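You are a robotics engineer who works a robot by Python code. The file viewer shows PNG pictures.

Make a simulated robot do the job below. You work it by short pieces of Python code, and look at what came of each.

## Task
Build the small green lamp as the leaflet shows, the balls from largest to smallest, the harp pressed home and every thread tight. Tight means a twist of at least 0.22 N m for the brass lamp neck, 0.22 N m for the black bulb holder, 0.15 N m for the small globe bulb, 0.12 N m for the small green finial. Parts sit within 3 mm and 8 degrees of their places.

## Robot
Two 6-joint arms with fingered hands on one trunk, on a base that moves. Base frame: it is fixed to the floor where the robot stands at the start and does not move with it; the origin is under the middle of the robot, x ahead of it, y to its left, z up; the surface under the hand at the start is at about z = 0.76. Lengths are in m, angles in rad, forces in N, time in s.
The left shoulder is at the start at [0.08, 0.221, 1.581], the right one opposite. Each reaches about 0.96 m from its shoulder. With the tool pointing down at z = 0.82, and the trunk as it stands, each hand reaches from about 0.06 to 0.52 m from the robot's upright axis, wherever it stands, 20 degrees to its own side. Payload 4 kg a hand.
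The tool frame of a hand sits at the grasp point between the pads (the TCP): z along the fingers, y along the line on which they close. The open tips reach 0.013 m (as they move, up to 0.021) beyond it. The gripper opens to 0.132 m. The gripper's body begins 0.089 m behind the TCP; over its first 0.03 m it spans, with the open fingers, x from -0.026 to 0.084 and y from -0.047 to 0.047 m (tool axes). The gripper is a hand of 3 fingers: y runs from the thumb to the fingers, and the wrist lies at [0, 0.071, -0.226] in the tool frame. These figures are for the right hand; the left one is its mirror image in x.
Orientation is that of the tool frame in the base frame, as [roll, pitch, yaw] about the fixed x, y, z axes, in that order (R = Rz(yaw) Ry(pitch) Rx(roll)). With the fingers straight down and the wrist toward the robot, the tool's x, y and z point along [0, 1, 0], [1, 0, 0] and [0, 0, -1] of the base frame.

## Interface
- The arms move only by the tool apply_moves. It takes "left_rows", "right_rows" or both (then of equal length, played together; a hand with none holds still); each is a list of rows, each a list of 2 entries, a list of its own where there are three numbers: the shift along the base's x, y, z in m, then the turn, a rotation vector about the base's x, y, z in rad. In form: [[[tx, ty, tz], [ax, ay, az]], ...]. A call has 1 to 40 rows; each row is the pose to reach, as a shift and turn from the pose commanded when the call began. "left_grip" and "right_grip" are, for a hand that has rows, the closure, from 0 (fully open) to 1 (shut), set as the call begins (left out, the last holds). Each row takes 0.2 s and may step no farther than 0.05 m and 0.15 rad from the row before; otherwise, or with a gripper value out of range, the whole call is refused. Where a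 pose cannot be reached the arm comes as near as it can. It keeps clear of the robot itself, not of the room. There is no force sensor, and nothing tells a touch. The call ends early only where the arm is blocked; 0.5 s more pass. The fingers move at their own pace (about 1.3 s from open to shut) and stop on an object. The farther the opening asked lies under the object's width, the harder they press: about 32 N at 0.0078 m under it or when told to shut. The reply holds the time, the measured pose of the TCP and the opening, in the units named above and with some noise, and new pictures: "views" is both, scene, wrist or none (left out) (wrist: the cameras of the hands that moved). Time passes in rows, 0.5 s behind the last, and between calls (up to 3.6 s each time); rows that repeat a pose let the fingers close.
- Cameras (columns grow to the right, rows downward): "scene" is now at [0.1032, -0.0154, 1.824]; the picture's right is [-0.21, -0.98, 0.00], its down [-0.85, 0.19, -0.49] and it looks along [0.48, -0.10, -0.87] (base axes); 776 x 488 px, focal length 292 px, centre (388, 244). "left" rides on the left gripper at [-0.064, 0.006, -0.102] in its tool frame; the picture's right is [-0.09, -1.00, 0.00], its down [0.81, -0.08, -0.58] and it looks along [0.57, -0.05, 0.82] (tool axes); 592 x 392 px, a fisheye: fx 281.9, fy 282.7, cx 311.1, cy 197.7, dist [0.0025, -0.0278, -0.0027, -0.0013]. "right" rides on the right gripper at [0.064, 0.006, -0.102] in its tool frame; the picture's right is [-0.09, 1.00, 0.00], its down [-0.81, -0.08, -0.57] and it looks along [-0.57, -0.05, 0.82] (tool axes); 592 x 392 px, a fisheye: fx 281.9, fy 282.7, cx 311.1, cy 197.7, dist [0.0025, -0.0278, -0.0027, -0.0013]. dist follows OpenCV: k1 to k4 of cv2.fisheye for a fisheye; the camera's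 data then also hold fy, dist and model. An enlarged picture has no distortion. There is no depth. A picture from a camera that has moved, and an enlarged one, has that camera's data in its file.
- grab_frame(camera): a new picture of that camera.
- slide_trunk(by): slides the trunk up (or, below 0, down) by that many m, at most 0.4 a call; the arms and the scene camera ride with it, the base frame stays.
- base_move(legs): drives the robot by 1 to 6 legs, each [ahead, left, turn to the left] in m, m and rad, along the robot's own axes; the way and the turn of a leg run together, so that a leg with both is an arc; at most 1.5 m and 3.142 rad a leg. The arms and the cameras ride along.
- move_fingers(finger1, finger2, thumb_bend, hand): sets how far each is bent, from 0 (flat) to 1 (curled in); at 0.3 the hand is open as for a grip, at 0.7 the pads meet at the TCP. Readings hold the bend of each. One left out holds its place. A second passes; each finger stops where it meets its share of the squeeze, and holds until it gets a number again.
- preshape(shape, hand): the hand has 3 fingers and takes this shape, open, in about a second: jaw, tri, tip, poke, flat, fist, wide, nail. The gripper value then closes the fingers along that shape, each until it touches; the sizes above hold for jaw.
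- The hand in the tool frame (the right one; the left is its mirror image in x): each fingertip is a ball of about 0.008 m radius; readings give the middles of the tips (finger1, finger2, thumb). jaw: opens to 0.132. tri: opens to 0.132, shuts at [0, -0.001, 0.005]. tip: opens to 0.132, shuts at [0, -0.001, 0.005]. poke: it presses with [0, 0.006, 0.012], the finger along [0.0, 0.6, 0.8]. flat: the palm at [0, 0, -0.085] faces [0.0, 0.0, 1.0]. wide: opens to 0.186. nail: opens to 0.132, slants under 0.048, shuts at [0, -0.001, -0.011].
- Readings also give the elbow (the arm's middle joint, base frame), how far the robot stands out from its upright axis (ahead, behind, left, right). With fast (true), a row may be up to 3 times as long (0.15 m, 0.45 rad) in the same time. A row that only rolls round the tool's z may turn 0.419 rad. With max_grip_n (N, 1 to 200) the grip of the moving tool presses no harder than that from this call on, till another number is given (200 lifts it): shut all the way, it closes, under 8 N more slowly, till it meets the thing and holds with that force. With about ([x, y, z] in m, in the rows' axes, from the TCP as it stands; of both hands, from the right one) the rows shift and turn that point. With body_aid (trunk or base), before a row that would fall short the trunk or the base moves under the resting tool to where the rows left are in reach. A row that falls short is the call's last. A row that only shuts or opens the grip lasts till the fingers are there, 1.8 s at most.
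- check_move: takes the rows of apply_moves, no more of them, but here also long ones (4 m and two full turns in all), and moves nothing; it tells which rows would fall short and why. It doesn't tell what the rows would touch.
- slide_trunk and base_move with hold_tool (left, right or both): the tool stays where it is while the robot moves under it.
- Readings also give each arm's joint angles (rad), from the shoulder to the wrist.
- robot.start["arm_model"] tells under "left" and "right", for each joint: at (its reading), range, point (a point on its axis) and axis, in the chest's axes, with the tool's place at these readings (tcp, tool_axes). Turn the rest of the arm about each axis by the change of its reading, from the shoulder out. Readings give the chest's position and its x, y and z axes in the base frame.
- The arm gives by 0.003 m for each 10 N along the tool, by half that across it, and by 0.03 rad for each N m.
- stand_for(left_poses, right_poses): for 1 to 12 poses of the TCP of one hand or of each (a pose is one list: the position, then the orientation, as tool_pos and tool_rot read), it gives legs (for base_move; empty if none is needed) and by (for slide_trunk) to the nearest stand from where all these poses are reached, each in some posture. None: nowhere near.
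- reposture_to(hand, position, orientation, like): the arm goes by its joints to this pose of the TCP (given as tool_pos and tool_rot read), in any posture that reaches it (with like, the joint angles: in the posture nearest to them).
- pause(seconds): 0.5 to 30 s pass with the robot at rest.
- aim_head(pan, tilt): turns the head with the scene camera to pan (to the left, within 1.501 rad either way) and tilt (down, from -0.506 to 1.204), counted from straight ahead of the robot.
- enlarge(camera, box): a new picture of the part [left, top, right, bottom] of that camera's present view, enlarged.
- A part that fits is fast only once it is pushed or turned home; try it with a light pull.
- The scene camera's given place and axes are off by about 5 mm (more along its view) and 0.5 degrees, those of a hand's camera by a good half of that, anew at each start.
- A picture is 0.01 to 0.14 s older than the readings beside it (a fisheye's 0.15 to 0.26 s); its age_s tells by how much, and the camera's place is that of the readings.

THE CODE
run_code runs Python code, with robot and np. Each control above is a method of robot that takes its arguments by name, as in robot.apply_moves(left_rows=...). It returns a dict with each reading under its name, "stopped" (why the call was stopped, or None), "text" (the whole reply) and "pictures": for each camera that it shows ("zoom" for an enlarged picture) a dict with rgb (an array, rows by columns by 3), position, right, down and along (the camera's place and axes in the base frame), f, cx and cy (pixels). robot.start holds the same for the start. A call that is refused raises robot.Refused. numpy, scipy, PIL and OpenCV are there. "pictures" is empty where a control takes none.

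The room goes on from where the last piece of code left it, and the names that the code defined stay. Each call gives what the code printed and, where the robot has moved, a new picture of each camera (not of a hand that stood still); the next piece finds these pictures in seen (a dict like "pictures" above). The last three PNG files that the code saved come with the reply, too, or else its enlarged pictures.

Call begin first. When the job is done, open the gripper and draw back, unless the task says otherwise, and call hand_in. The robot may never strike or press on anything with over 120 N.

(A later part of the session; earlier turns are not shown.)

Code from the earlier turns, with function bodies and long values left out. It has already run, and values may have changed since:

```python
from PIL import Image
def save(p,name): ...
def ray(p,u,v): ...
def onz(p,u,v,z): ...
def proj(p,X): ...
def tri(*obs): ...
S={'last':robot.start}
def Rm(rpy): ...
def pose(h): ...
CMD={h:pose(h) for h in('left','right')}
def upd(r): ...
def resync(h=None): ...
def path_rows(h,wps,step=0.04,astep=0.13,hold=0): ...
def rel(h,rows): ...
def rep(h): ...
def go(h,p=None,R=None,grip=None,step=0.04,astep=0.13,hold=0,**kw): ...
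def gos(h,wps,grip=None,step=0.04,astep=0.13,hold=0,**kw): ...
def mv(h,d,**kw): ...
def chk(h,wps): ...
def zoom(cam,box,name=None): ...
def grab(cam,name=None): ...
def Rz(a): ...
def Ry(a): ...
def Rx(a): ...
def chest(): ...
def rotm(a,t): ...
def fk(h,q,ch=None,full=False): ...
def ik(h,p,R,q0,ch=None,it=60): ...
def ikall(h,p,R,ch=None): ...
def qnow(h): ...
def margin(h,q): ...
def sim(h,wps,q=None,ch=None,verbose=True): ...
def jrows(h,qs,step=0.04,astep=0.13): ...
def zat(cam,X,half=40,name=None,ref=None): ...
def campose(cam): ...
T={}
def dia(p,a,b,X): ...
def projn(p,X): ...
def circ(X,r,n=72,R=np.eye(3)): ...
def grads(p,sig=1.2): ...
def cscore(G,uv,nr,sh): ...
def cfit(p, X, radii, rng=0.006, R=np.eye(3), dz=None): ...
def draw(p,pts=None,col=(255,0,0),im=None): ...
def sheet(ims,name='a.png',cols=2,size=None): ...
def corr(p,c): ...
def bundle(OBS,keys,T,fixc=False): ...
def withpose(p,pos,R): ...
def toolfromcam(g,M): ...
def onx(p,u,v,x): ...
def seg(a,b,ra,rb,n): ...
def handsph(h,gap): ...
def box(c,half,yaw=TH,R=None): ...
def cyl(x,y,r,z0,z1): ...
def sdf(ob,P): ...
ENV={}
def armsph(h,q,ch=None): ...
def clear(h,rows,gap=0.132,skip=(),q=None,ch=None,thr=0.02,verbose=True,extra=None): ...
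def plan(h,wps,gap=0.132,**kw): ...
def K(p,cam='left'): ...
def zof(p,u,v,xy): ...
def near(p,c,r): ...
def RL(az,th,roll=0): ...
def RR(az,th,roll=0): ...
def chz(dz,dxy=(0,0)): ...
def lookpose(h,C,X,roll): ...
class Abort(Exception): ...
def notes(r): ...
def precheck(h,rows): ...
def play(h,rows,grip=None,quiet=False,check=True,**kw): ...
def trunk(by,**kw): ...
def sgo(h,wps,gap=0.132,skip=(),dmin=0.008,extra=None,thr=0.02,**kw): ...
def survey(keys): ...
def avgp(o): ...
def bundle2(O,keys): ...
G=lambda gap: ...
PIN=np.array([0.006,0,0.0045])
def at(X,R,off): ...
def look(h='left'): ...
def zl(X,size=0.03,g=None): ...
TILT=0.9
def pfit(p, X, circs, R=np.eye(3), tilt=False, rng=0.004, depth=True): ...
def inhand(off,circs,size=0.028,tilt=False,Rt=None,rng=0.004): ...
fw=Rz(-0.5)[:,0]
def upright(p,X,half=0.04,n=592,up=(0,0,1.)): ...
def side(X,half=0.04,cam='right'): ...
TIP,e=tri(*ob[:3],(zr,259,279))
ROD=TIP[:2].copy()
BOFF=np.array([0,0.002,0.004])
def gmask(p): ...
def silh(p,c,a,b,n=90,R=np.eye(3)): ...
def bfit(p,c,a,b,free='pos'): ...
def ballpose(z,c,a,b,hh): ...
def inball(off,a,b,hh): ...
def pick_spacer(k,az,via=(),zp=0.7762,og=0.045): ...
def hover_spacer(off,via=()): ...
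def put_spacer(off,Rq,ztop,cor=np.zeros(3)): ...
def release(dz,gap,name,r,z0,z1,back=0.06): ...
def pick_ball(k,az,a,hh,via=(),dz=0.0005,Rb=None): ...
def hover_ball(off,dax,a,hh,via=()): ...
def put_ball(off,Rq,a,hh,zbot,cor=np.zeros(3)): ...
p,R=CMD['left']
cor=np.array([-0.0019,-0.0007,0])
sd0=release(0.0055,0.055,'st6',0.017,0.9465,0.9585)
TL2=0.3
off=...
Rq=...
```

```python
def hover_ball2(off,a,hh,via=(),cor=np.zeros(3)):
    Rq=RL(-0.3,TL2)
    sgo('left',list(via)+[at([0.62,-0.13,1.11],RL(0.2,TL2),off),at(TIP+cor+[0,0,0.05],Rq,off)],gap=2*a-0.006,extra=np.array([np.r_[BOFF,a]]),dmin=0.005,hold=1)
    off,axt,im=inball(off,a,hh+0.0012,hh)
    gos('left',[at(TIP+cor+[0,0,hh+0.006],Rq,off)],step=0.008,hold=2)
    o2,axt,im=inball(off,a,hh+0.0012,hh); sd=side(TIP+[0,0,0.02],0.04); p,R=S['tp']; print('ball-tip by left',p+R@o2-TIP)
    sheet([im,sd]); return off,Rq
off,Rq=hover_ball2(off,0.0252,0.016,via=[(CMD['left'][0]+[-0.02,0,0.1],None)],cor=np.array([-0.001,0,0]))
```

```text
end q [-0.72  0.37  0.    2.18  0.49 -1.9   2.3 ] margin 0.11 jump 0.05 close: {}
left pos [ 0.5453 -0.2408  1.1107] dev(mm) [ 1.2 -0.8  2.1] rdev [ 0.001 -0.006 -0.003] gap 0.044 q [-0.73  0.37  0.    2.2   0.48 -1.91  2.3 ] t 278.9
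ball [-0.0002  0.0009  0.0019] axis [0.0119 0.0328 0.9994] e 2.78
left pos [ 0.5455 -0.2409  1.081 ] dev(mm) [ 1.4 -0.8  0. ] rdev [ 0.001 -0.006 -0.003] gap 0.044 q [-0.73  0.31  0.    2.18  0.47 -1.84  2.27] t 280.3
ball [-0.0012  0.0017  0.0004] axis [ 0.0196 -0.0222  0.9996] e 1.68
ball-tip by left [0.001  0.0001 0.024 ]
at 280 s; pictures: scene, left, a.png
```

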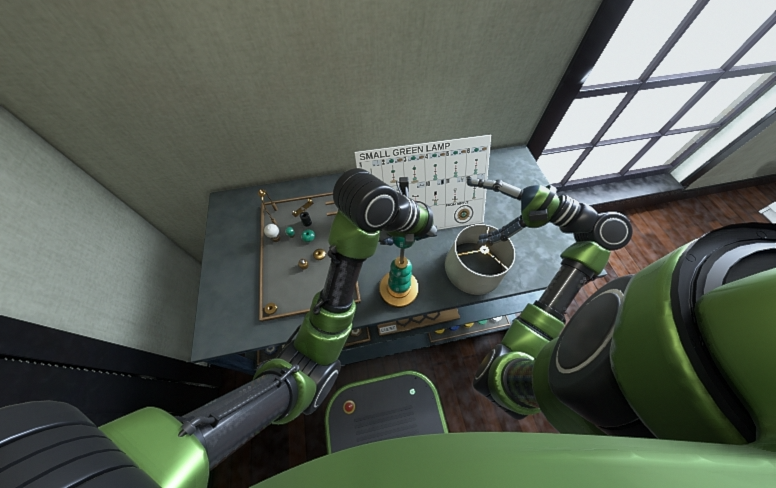

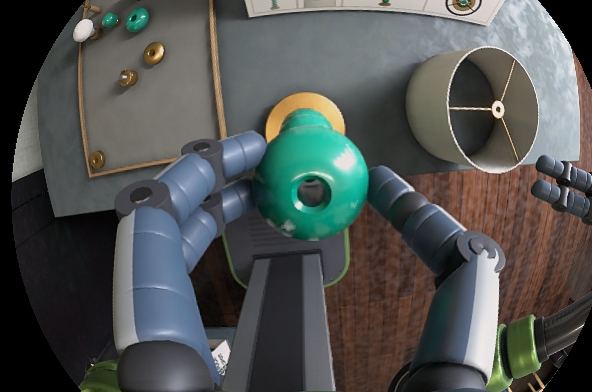

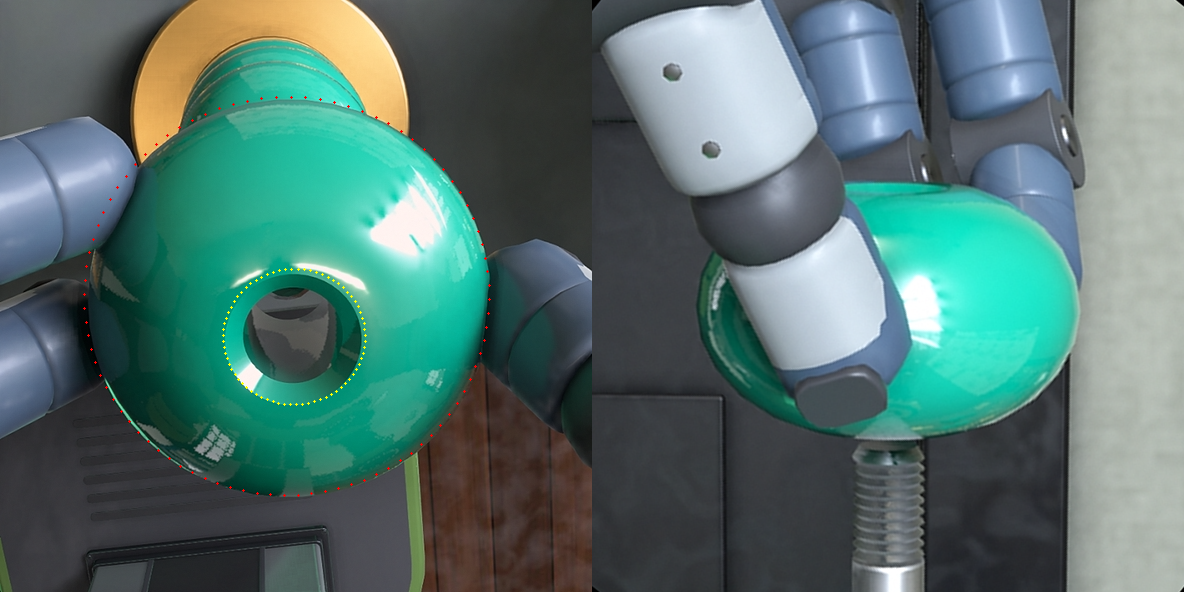

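```python
cor=np.array([-0.001,0,0])
gos('left',[at(TIP+cor+[0,0,0.004],Rq,off)],step=0.003,hold=1)
sd=side(TIP+[0,0,0.0],0.04); z=zl(TIP,0.035)
dev=pose('left')[0]-CMD['left'][0]
if dev[2]<0.005:
    gos('left',[at(np.r_[ROD,0.995]+cor,Rq,off)+(0.007,),at(np.r_[ROD,0.9745+0.003]+cor,Rq,off)+(0.004,)],hold=1)
sheet([z,sd,side([*ROD,1.04],0.06),side([*ROD,0.972],0.04)],size=480)
```

```text
left pos [ 0.5449 -0.2407  1.0637] dev(mm) [ 0.8 -0.6  0.7] rdev [ 0.001 -0.006 -0.003] gap 0.0441 q [-0.73  0.27  0.    2.17  0.46 -1.79  2.24] t 282.0
left pos [ 0.5455 -0.2414  0.9804] dev(mm) [ 1.4 -1.3  1.1] rdev [ 0.001 -0.006 -0.004] gap 0.0441 q [-0.73  0.13  0.    2.06  0.45 -1.57  2.13] t 285.3
at 285 s; pictures: scene, left, a.png
```

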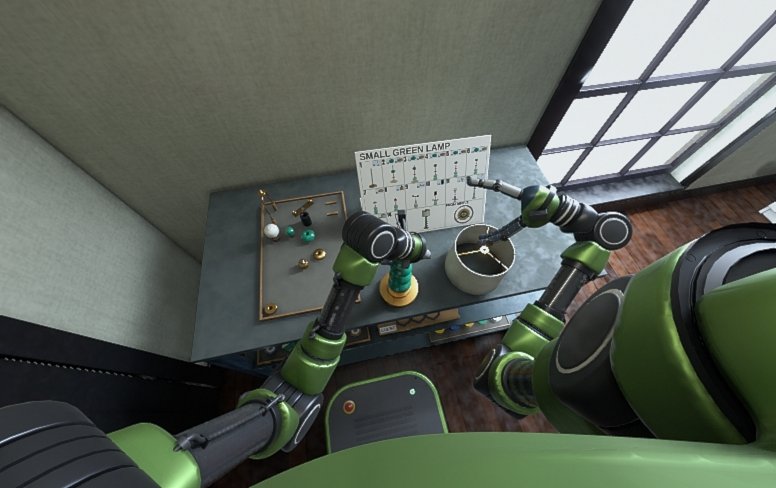

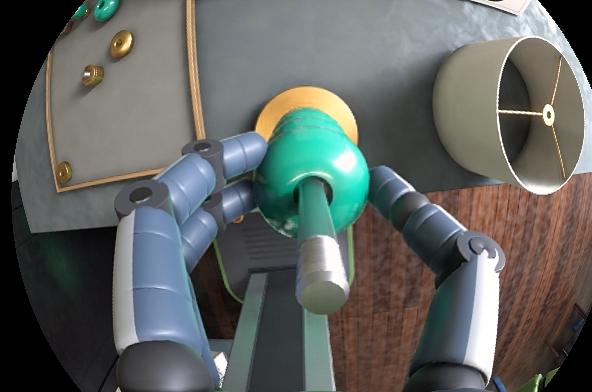

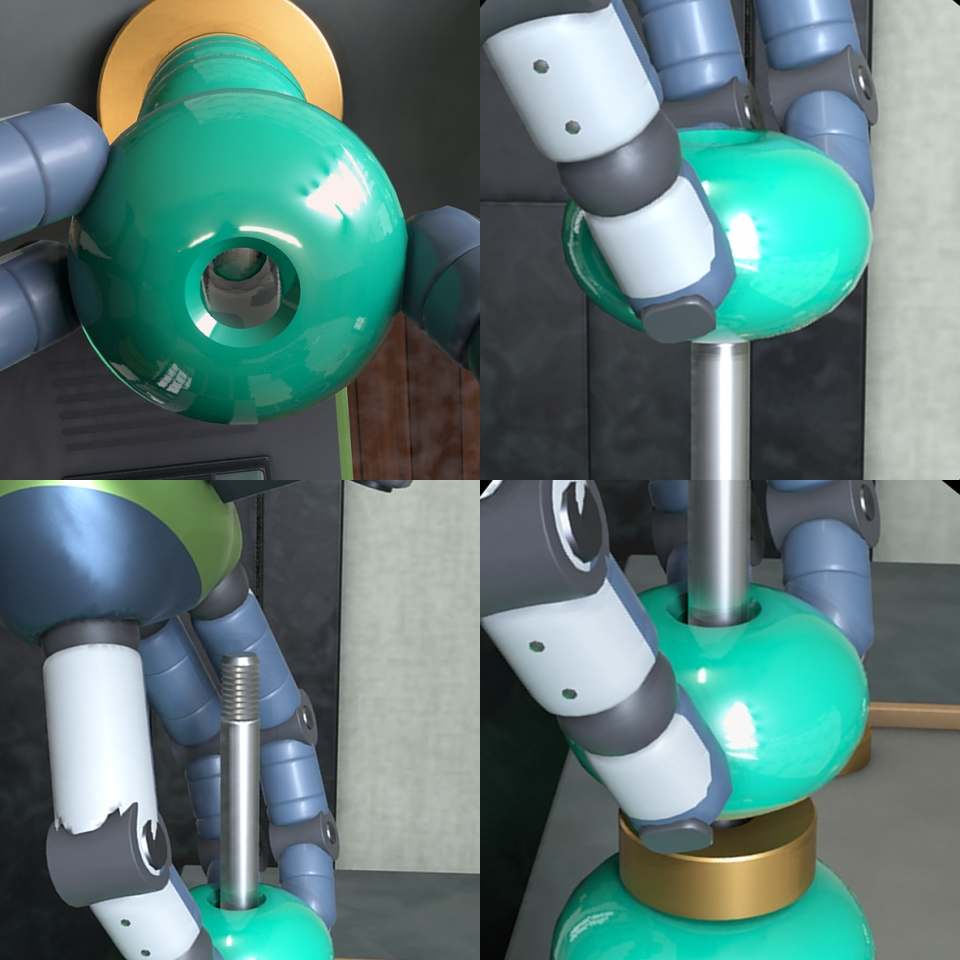

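```python
mv('left',[0,0,-0.004],step=0.002,quiet=True)
go('left',grip=G(0.07),hold=2,quiet=True)
ENV['st7']=cyl(*ROD,0.025,0.9585,0.9905); p=CMD['left'][0]
sgo('left',[(p+[0,0,0.02],None,0.01),(p-fw*0.05+[0,0,0.09],RL(-0.2,0.5))],gap=0.07,dmin=0.001)
sd0=side([*ROD,1.0],0.065)
F2=np.array([0.012,0.074,0.0055]); Rd=RL(0.6,0.7,-0.3); X=np.r_[T['s_NL'][:2],0.7835]
sgo('left',[at([0.60,-0.03,1.06],RL(0.1,0.6),BOFF),at(X+[0.02,0,0.12],Rd,F2),at(X+[0,0,0.02],Rd,F2)],gap=0.132,grip=0,hold=2)
plan('left',[at(X,Rd,F2),at(X+[0.035,-0.035,0],Rd,F2)],0.132,skip=['s_NL'])
ft=np.array(S['last']['left_fingertips']); g=look(); p,R=S['tp']; print(ft[1],'tip world',p+R@ft[1],X)
sheet([sd0,zl(X,0.04,g),side(X,0.04,'scene')],cols=3,size=450)
```

```text
end q [-0.88  0.07  0.    2.38  0.2  -1.63  2.27] margin 0.19 jump 0.06 close: {'rod': (0.0145, 'finger', 0), 'st7': (0.0103, 'tip', 0)}
left pos [ 0.5024 -0.2168  1.0664] dev(mm) [ 2.2 -0.7  1.1] rdev [ 0.007 -0.    -0.002] gap 0.0686 q [-0.89  0.07  0.    2.38  0.19 -1.64  2.27] t 289.0
end q [-0.15 -0.32  0.    1.88 -0.17 -0.48  2.56] margin 0.05 jump 0.07 close: {'rod': (0.0092, 'tip', 4), 's_NL': (0.0169, 'tip', 34)}
left pos [0.6544 0.1044 0.8283] dev(mm) [-2.1 -0.3 -0.9] rdev [ 0.005 -0.001  0.001] gap 0.132 q [-0.16 -0.34  0.    1.9  -0.2  -0.48  2.59] t 292.9
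end q [-0.23 -0.2   0.    1.73 -0.34 -0.47  2.76] margin 0.24 jump 0.05 close: {'table': (0.0119, 'tip', 5), 'rimN': (0.0161, 'tip', 1), 'rimL': (0.0158, 'tip', 1), 'neck': (0.004, 'tip', 3), 'floor': (0.0089, 'tip', 5)}
[0.0116 0.0736 0.0057] tip world [0.5996 0.1479 0.8037] [0.6005 0.1478 0.7835]
at 293 s; pictures: scene, left, a.png
```

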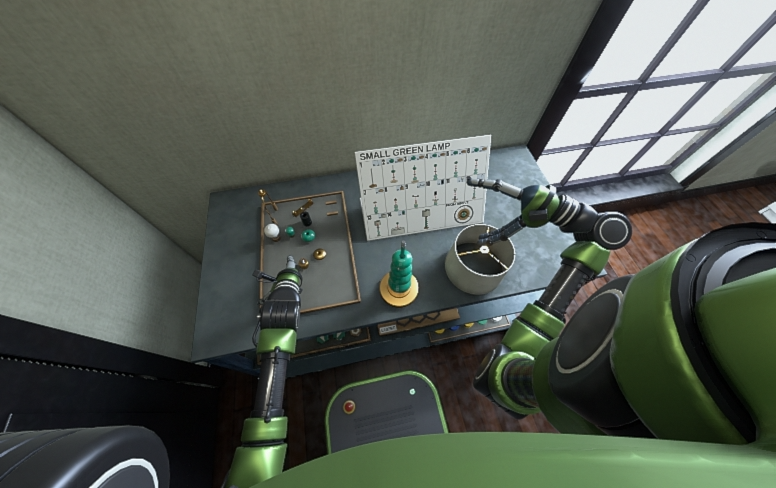

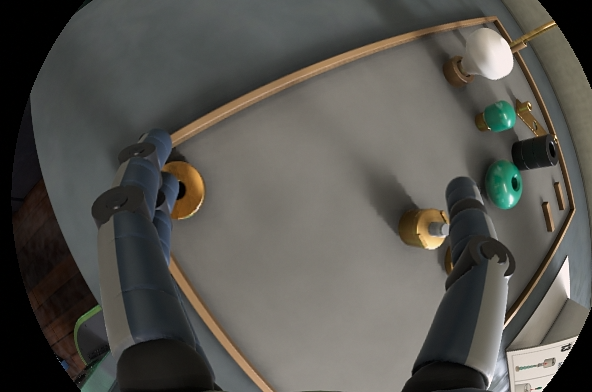

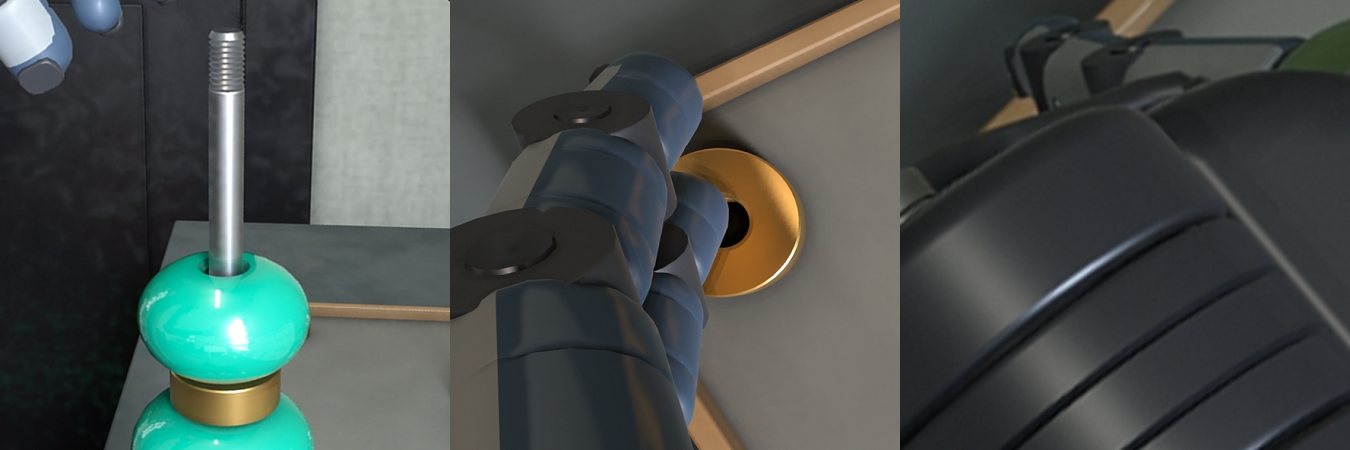

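```python
Rd=RL(0.55,0.7,-0.42); X=np.r_[T['s_NL'][:2],0.7835]
sgo('left',[at(X+[0,0,0.015],Rd,F2),at(X,Rd,F2)+(0.003,)],skip=['s_NL'],dmin=0.005,hold=1)
z0=zl(X,0.04)
sgo('left',[at(X+[0.028,-0.032,0],Rd,F2)+(0.004,)],skip=['s_NL'],dmin=0.005,hold=1)
z1=zl(X+[0.028,-0.032,0],0.04)
mv('left',[0,0,0.04],step=0.01)
Rp=RL(0.3,TILT,0.248); Y=np.array([0.6285,0.116,0.779])
sgo('left',[at(Y+[0,0,0.07],Rp,PIN)],skip=['s_NL'],hold=2)
z=zl(Y,0.04); uv,sc,pts=cfit(z,Y,[0.0166,0.0068],0.012); Y=onz(z,*uv,0.779); print(Y,sc)
sheet([z0,z1,draw(z,pts)],cols=3,size=450)
```

```text
end q [-0.13 -0.33  0.    1.84 -0.2  -0.38  2.66] margin 0.34 jump 0.04 close: {'table': (0.0119, 'tip', 6), 'rimN': (0.0161, 'tip', 6), 'rimL': (0.0147, 'tip', 6), 'floor': (0.0089, 'tip', 6)}
left pos [0.657  0.1078 0.8153] dev(mm) [-0.1 -1.1  1.1] rdev [ 0.006  0.003 -0.003] gap 0.132 q [-0.14 -0.34  0.    1.85 -0.22 -0.38  2.67] t 295.4
end q [-0.21 -0.24  0.    1.76 -0.38 -0.42  2.86] margin 0.14 jump 0.02 close: {'table': (0.0119, 'tip', 10), 'rimN': (0.0189, 'tip', 0), 'rimL': (0.0159, 'tip', 0), 'neck': (0.0153, 'tip', 6), 'floor': (0.0089, 'tip', 10)}
left pos [0.6837 0.077  0.8157] dev(mm) [-1.4  0.1  1.5] rdev [ 0.009  0.003 -0.003] gap 0.132 q [-0.22 -0.25  0.    1.78 -0.39 -0.43  2.86] t 298.1
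left pos [0.685  0.0772 0.8538] dev(mm) [-0.1  0.3 -0.4] rdev [ 0.007  0.005 -0.002] gap 0.132 q [-0.22 -0.26  0.    1.9  -0.31 -0.53  2.77] t 299.4
end q [ 0.09 -0.44  0.    2.04  0.61 -0.85  1.09] margin 0.39 jump 0.17 close: {}
left pos [0.6292 0.114  0.8578] dev(mm) [ 0.2 -0.6  1.4] rdev [ 0.004 -0.005 -0.005] gap 0.132 q [ 0.09 -0.46  0.    2.05  0.62 -0.84  1.08] t 301.4
[0.6225 0.1246 0.779 ] 0.49264469203475225
at 301 s; pictures: scene, left, a.png
```

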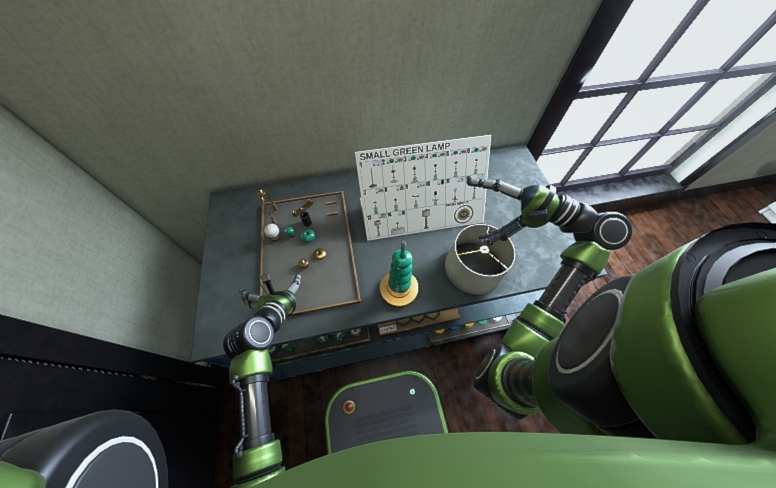

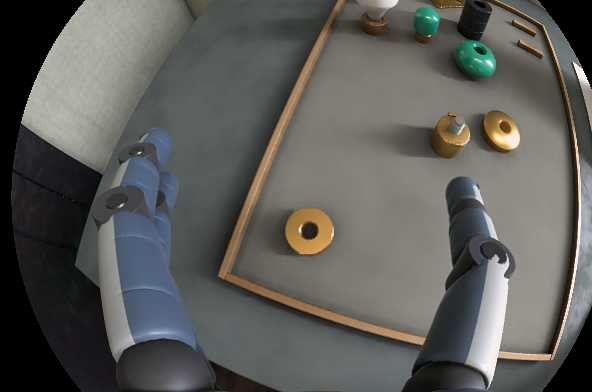

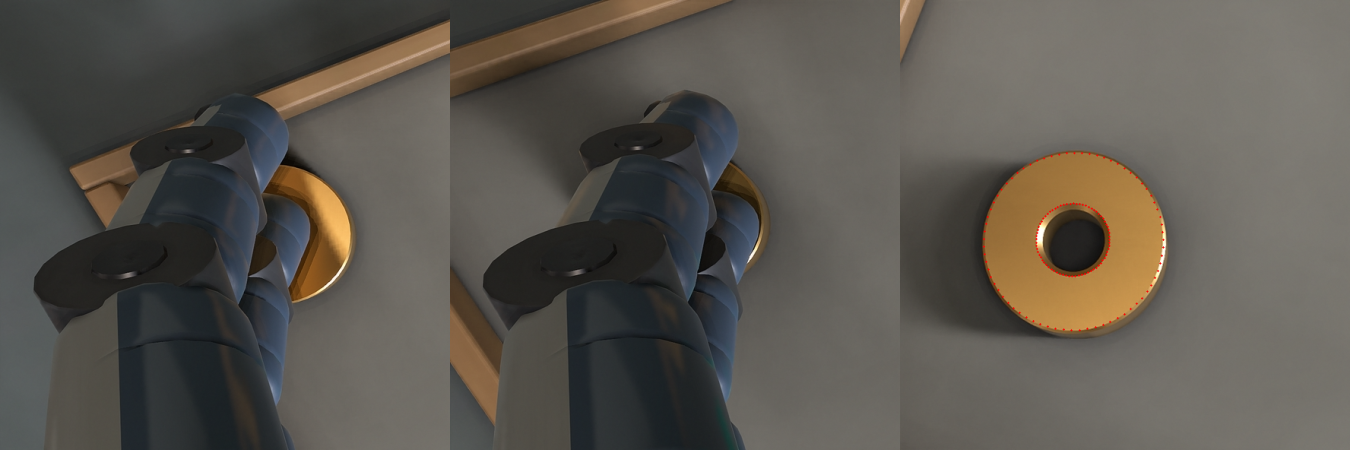

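```python
T['s_NL']=Y.copy(); ENV['s_NL']=cyl(*Y[:2],0.017,0.76,0.779)
off=pick_spacer('s_NL',0.3,zp=0.7755)
Image.open('a.png').save('b.png')
p,R=CMD['left']
off,Rq=hover_spacer(off,via=[(p+[0.02,0,0.06],None),at([0.68,0.02,0.98],RL(0.1,TILT,0.248),PIN)])
```

```text
end q [ 0.13 -0.44  0.    1.88  0.73 -0.76  0.91] margin 0.47 jump 0.05 close: {'s_NL': (0.0145, 'tip', 6)}
left pos [0.6249 0.1234 0.8056] dev(mm) [1.9 0.2 0.7] rdev [ 0.006 -0.006 -0.001] gap 0.0512 q [ 0.12 -0.45  0.    1.89  0.73 -0.75  0.91] t 303.0
seen [0.6233 0.1241 0.779 ] [0.6225 0.1246 0.779 ] 0.45
end q [ 0.13 -0.42  0.    1.8   0.78 -0.72  0.86] margin 0.72 jump 0.05 close: {'table': (0.0025, 'tip', 1), 'floor': (-0.0005, 'tip', 1)}
left pos [0.6233 0.1224 0.7866] dev(mm) [-0.2 -0.5  3.7] rdev [ 0.005 -0.013 -0.001] gap 0.0441 q [ 0.12 -0.44  0.    1.82  0.78 -0.7   0.84] t 304.1
left pos [0.6231 0.1227 0.8063] dev(mm) [-0.4 -0.2  1.4] rdev [ 0.005 -0.003 -0.001] gap 0.0287 q [ 0.13 -0.45  0.    1.89  0.73 -0.76  0.91] t 307.2
[[-0.012, 0.0188, 0.0041], [0.0123, 0.0231, 0.0055], [-0.0007, -0.0225, 0.0044]]
inhand [0.0057 0.0001 0.0026] axis [-0.0247 -0.022   0.9995] score 0.432
rel PIN [-0.0012 -0.0003  0.0014]
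end q [-0.76  0.05  0.    2.38  0.41 -1.57  1.56] margin 0.07 jump 0.05 close: {}
left pos [ 0.5466 -0.2419  1.1046] dev(mm) [ 0.1 -0.5  1.5] rdev [-0.001 -0.005 -0.002] gap 0.0265 q [-0.78  0.04  0.    2.39  0.4  -1.57  1.56] t 311.1
inhand [0.0058 0.0003 0.0027] axis [-0.031   0.0033  0.9995] score 0.539
left pos [ 0.5474 -0.2425  1.0818] dev(mm) [ 1.  -1.   0.6] rdev [-0.001 -0.005 -0.002] gap 0.0275 q [-0.78 -0.    0.    2.36  0.4  -1.5   1.53] t 312.7
inhand [0.0055 0.0004 0.002 ] axis [0. 0. 1.] score 0.528
at 313 s; pictures: scene, left, b.png, a.png
```

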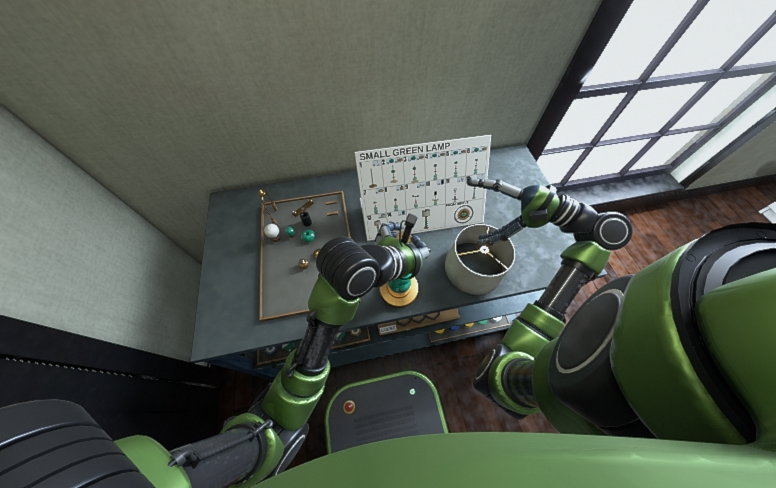

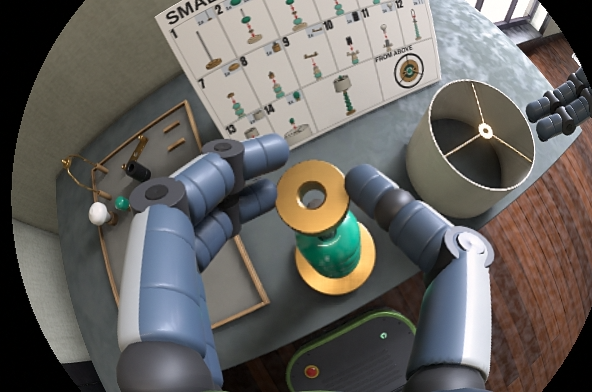

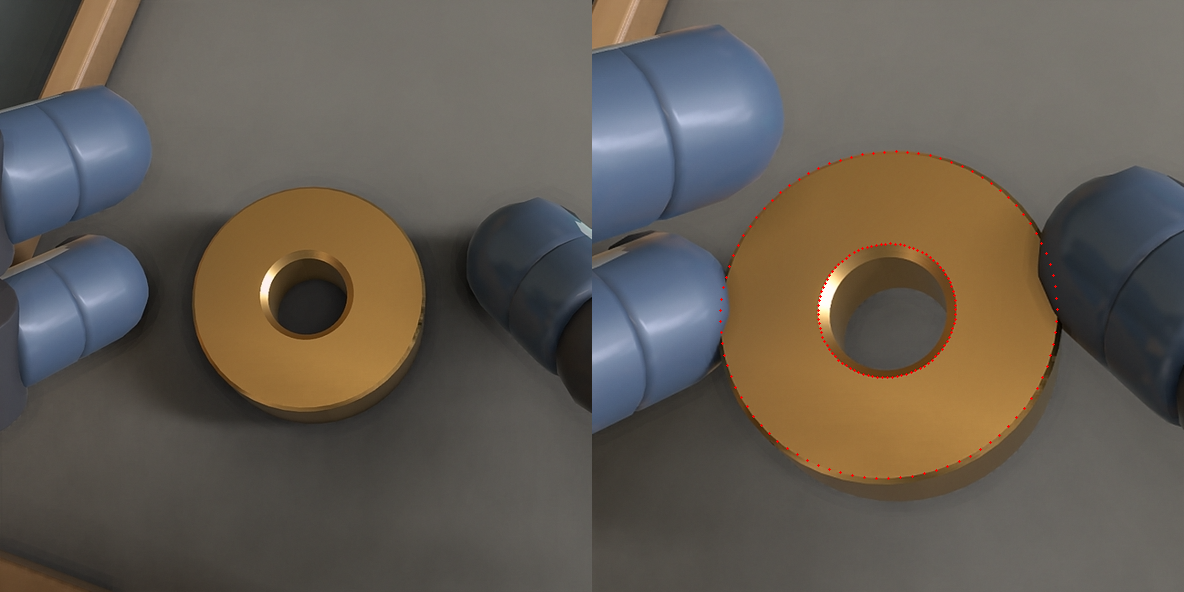

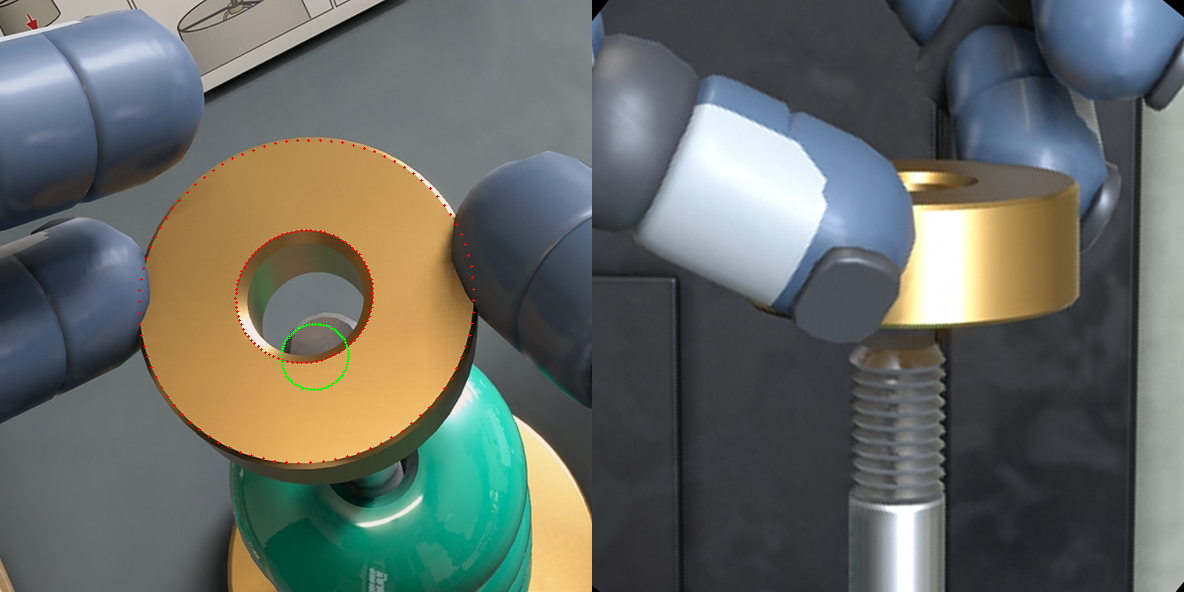

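```python
cor=np.array([-0.0016,0.0003,0])
mv('left',cor,quiet=True)
put_spacer(off,Rq,0.9895+0.012,cor)
```

```text
left pos [ 0.5458 -0.2427  1.0526] dev(mm) [ 1.  -1.5  1.4] rdev [-0.001 -0.005 -0.005] gap 0.0287 q [-0.78 -0.06  0.    2.32  0.41 -1.41  1.49] t 316.2
inhand [0.0056 0.0005 0.0017] axis [0. 0. 1.] score 0.466
left pos [ 0.5448 -0.2409  1.0111] dev(mm) [0.  0.3 1.6] rdev [-0.001 -0.004 -0.002] gap 0.0284 q [-0.78 -0.12  0.    2.24  0.42 -1.28  1.44] t 318.4
inhand [0.0055 0.0002 0.0019] axis [0. 0. 1.] score 0.435
at 318 s; pictures: scene, left, a.png
```

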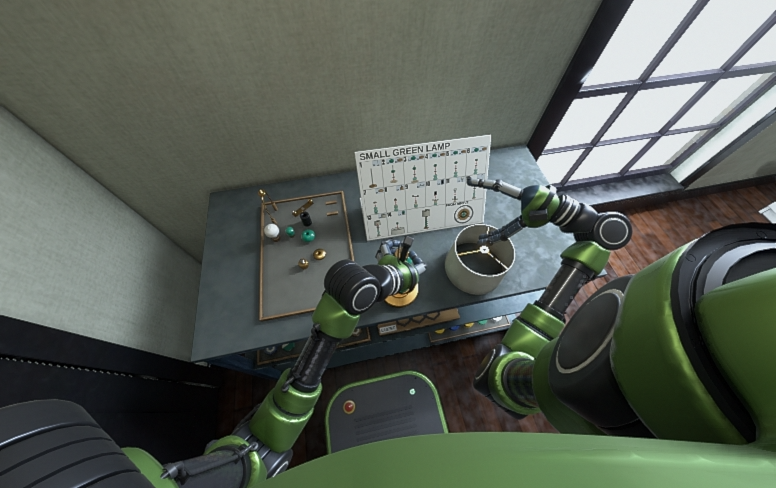

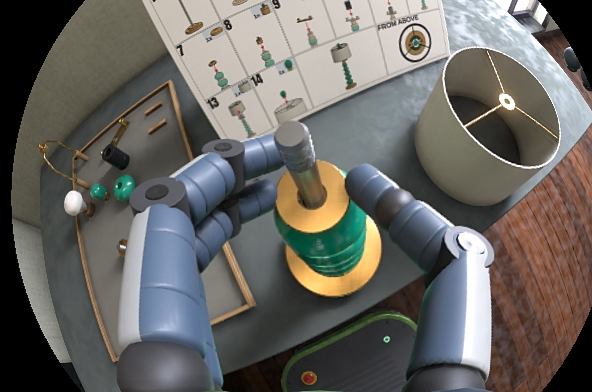

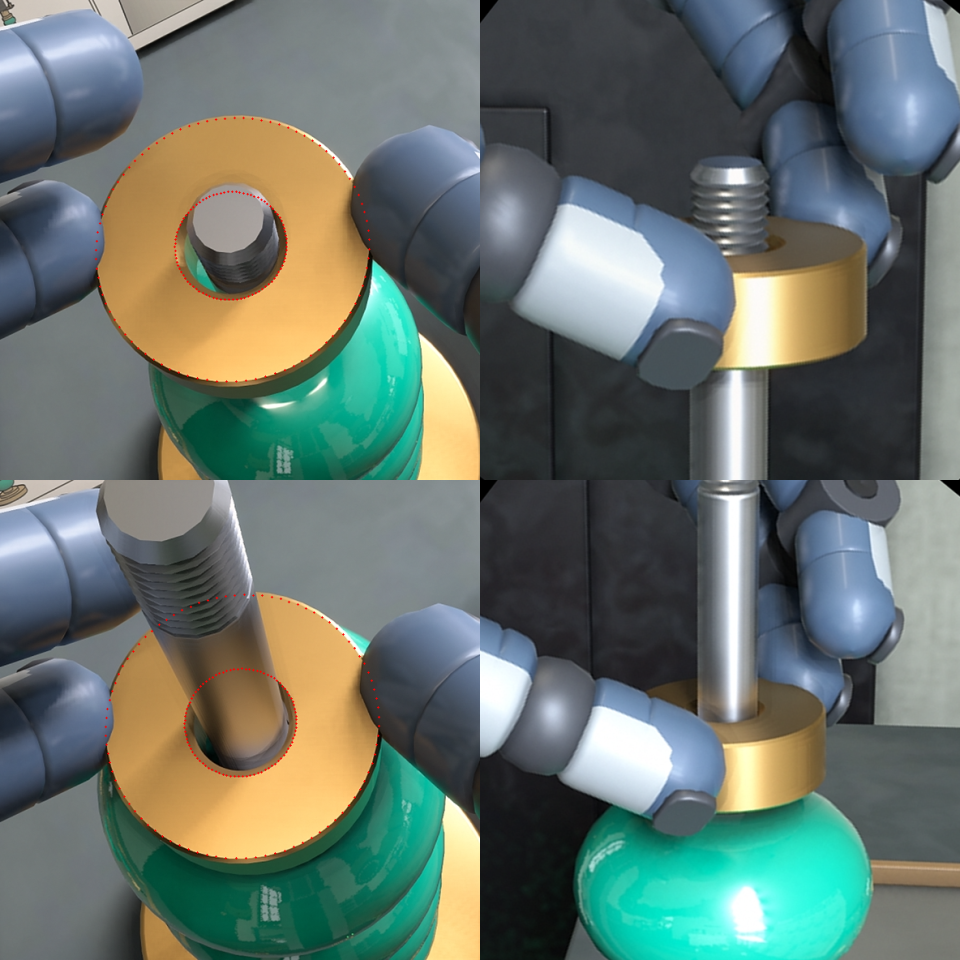

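```python
sd0=release(0.001,0.055,'st8',0.017,0.9905,1.0025,0.05)
ENV['finial']=cyl(*T['finial'][:2],0.012,0.76,0.814)
B=np.r_[T['b5'][:2],0.7812]
for az in(-0.1,0.2,0.5,0.8):
    print(az); plan('left',[at([0.58,-0.08,1.03],RL(-0.1,0.7),BOFF),at([0.74,-0.02,0.93],RL(az,TL2),BOFF),at(B+[0,0,0.09],RL(az,TL2),BOFF),at(B,RL(az,TL2),BOFF)],0.058)
```

```text
end q [-0.84 -0.16  0.    2.44  0.36 -1.41  1.55] margin 0.13 jump 0.04 close: {'rod': (0.0165, 'tip', 3), 'st7': (0.0108, 'tip', 0), 'st8': (0.0114, 'tip', 0)}
left pos [ 0.5014 -0.2181  1.0613] dev(mm) [ 0.5 -0.8  2.8] rdev [-0.001 -0.004 -0.002] gap 0.0548 q [-0.85 -0.17  0.    2.45  0.35 -1.41  1.56] t 322.4
-0.1
end q [-0.02  0.42  0.    1.06  0.73 -1.26  1.33] margin 0.09 jump 0.07 close: {'table': (0.0047, 'tip', 37), 'b5': (0.0057, 'tip', 36), 'finial': (0.0012, 'finger', 37), 'floor': (0.0017, 'tip', 37)}
0.2
end q [-0.06  0.36  0.    1.15  0.64 -1.06  1.64] margin 0.09 jump 0.06 close: {'table': (0.0047, 'tip', 37), 'b5': (0.0057, 'tip', 36), 'finial': (0.0106, 'tip', 37), 'floor': (0.0017, 'tip', 37)}
0.5
end q [-0.12  0.34  0.    1.18  0.44 -0.89  2.02] margin 0.09 jump 0.06 close: {'table': (0.0047, 'tip', 37), 'b5': (0.0057, 'tip', 36), 'floor': (0.0017, 'tip', 37)}
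0.8
end q [-0.18  0.35  0.    1.17  0.15 -0.78  2.48] margin 0.09 jump 0.06 close: {'table': (0.0047, 'tip', 37), 'b5': (0.0057, 'tip', 36), 'holder': (0.0181, 'tip', 37), 'floor': (0.0017, 'tip', 37)}
at 322 s; pictures: scene, left, 716_zoom.png
```

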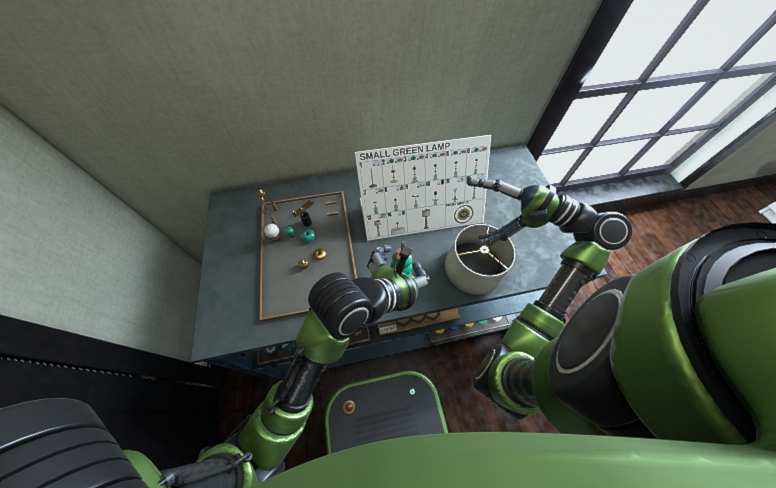

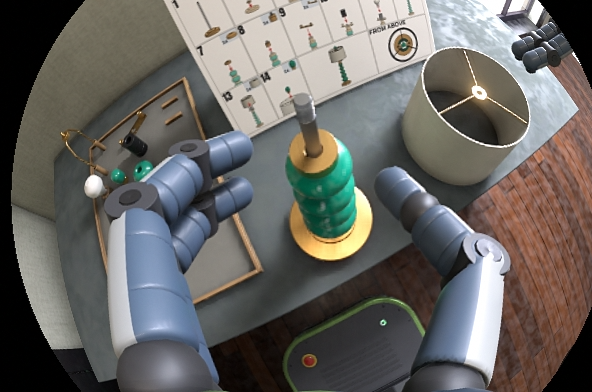

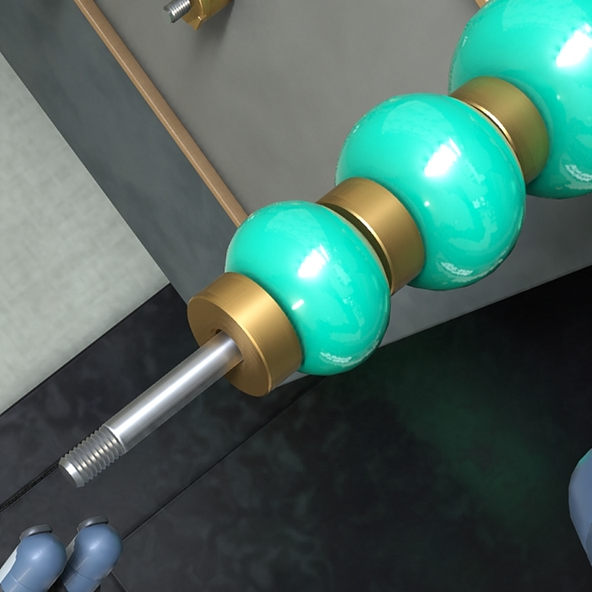

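```python
off,dax=pick_ball('b5',0,0.022,0.0143,via=[at([0.56,-0.10,1.04],RL(-0.2,0.8),BOFF),at([0.74,-0.02,0.93],RL(0.5,TL2),BOFF)],dz=0.0,Rb=RL(0.5,TL2))
Image.open('a.png').save('b.png')
off,Rq=hover_ball2(off,0.0222,0.0143,via=[(CMD['left'][0]+[-0.02,0,0.1],None)],cor=np.array([-0.001,0,0]))
```

```text
end q [-0.12  0.33  0.    1.33  0.4  -1.01  2.08] margin 0.06 jump 0.06 close: {'b5': (0.0168, 'tip', 34)}
left pos [ 0.8158 -0.0063  0.828 ] dev(mm) [ 1.   0.  -2.1] rdev [ 0.002  0.002 -0.003] gap 0.058 q [-0.12  0.31  0.    1.36  0.4  -1.02  2.09] t 326.4
seen [ 0.8169 -0.0043  0.7813] 0.02255874648749328 [ 0.8148 -0.004   0.7813] 0.6994941834351137
end q [-0.12  0.35  0.    1.17  0.44 -0.89  2.02] margin 0.93 jump 0.06 close: {'table': (0.0048, 'tip', 3), 'b5': (0.0041, 'tip', 3), 'floor': (0.0018, 'tip', 3)}
left pos [ 0.8178 -0.0074  0.7862] dev(mm) [ 1.  -0.8  1.1] rdev [ 0.002  0.002 -0.004] gap 0.058 q [-0.12  0.33  0.    1.21  0.44 -0.9   2.02] t 328.4
ball [0.0004 0.0027 0.0031] axis [0.0329 0.0394 0.9987] e 1.12
left pos [ 0.8164 -0.0072  0.8156] dev(mm) [-0.4 -0.6  0.5] rdev [ 0.002  0.002 -0.004] gap 0.0383 q [-0.12  0.32  0.    1.31  0.41 -0.98  2.07] t 331.4
[[-0.0123, 0.0265, 0.0052], [0.0115, 0.0285, 0.0051], [0.0006, -0.0271, 0.0024]]
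ball [-0.0004  0.0015  0.0015] axis [-0.1005  0.0238  0.9946] e 1.42
tilt change [-0.133  -0.0166 -0.0041]
end q [-0.72  0.37  0.    2.18  0.49 -1.9   2.3 ] margin 0.11 jump 0.05 close: {}
left pos [ 0.5436 -0.2417  1.1094] dev(mm) [-0.2 -1.1  0.9] rdev [-0.003 -0.004 -0.003] gap 0.038 q [-0.73  0.37  0.    2.2   0.48 -1.9   2.31] t 336.0
ball [-0.0001  0.0008  0.0027] axis [0.0388 0.0365 0.9986] e 4.12
left pos [ 0.5452 -0.2406  1.0821] dev(mm) [ 1.2 -0.7  2.1] rdev [-0.003 -0.004 -0.003] gap 0.038 q [-0.73  0.31  0.    2.18  0.47 -1.83  2.27] t 337.2
ball [-0.      0.0008  0.0027] axis [0.0414 0.0367 0.9985] e 6.1
ball-tip by left [ 0.0006 -0.0008  0.022 ]
at 337 s; pictures: scene, left, b.png, a.png
```

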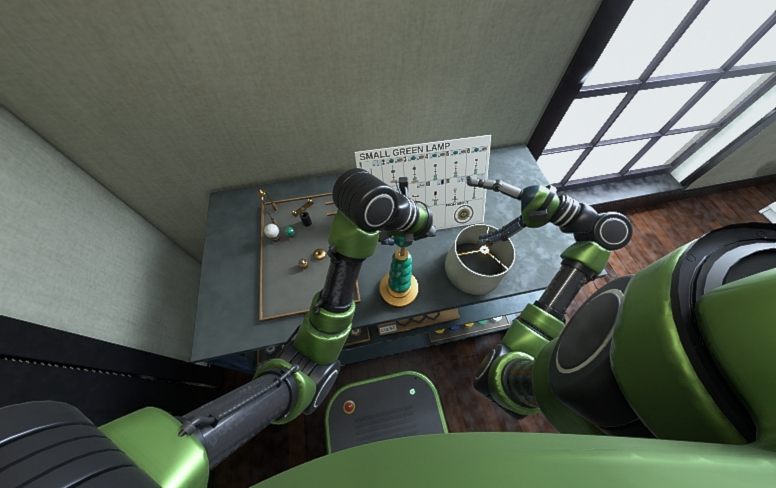

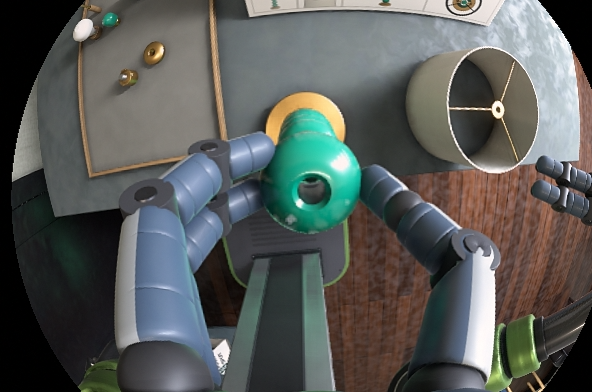

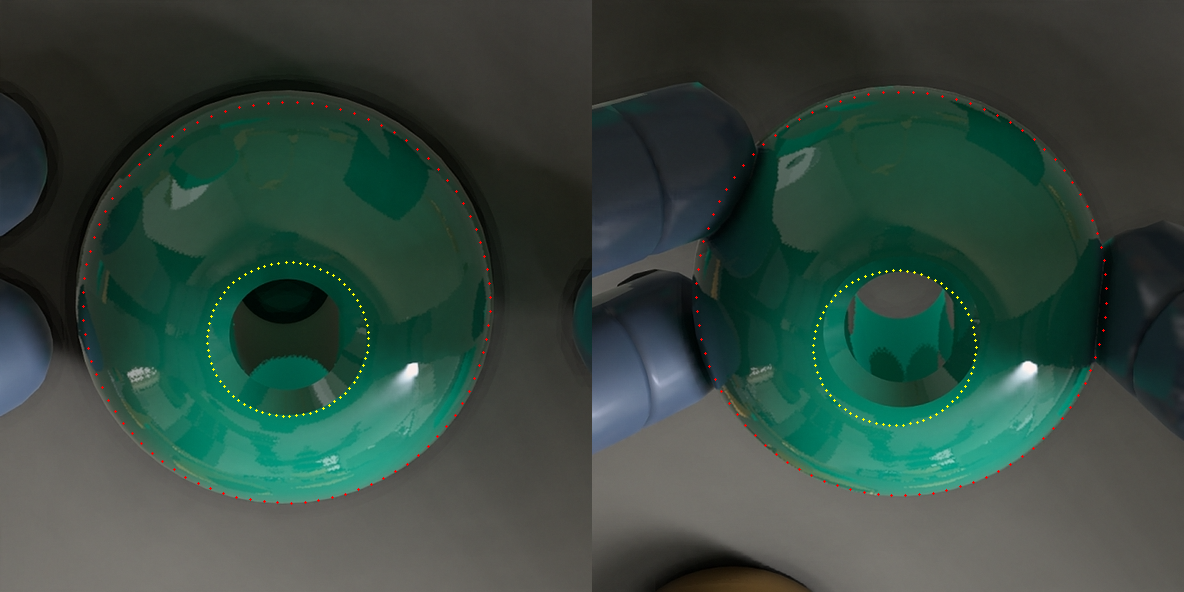

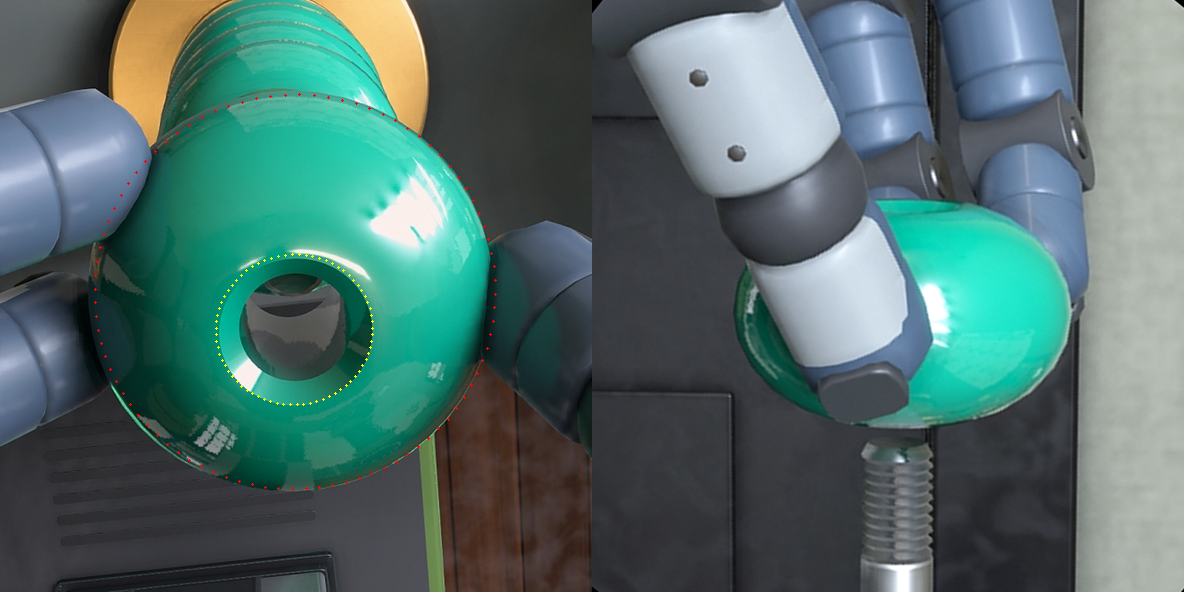

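```python
cor=np.array([-0.0016,0.0002,0])
gos('left',[at(TIP+cor+[0,0,0.002],Rq,off)],step=0.003,hold=1)
sd=side(TIP+[0,0,0.0],0.04)
dev=pose('left')[0]-CMD['left'][0]
if dev[2]<0.005:
    gos('left',[at(np.r_[ROD,1.0165]+cor,Rq,off)+(0.005,)],hold=1)
sheet([sd,side([*ROD,1.02],0.04)])
```

```text
left pos [ 0.5448 -0.2398  1.0621] dev(mm) [ 1.4 -0.1  0.4] rdev [-0.003 -0.004 -0.003] gap 0.038 q [-0.73  0.27  0.    2.17  0.47 -1.79  2.24] t 339.0
left pos [ 0.5446 -0.2392  1.0206] dev(mm) [1.2 0.5 1.6] rdev [-0.003 -0.004 -0.003] gap 0.038 q [-0.73  0.19  0.    2.12  0.46 -1.68  2.19] t 341.1
at 341 s; pictures: scene, left, a.png
```

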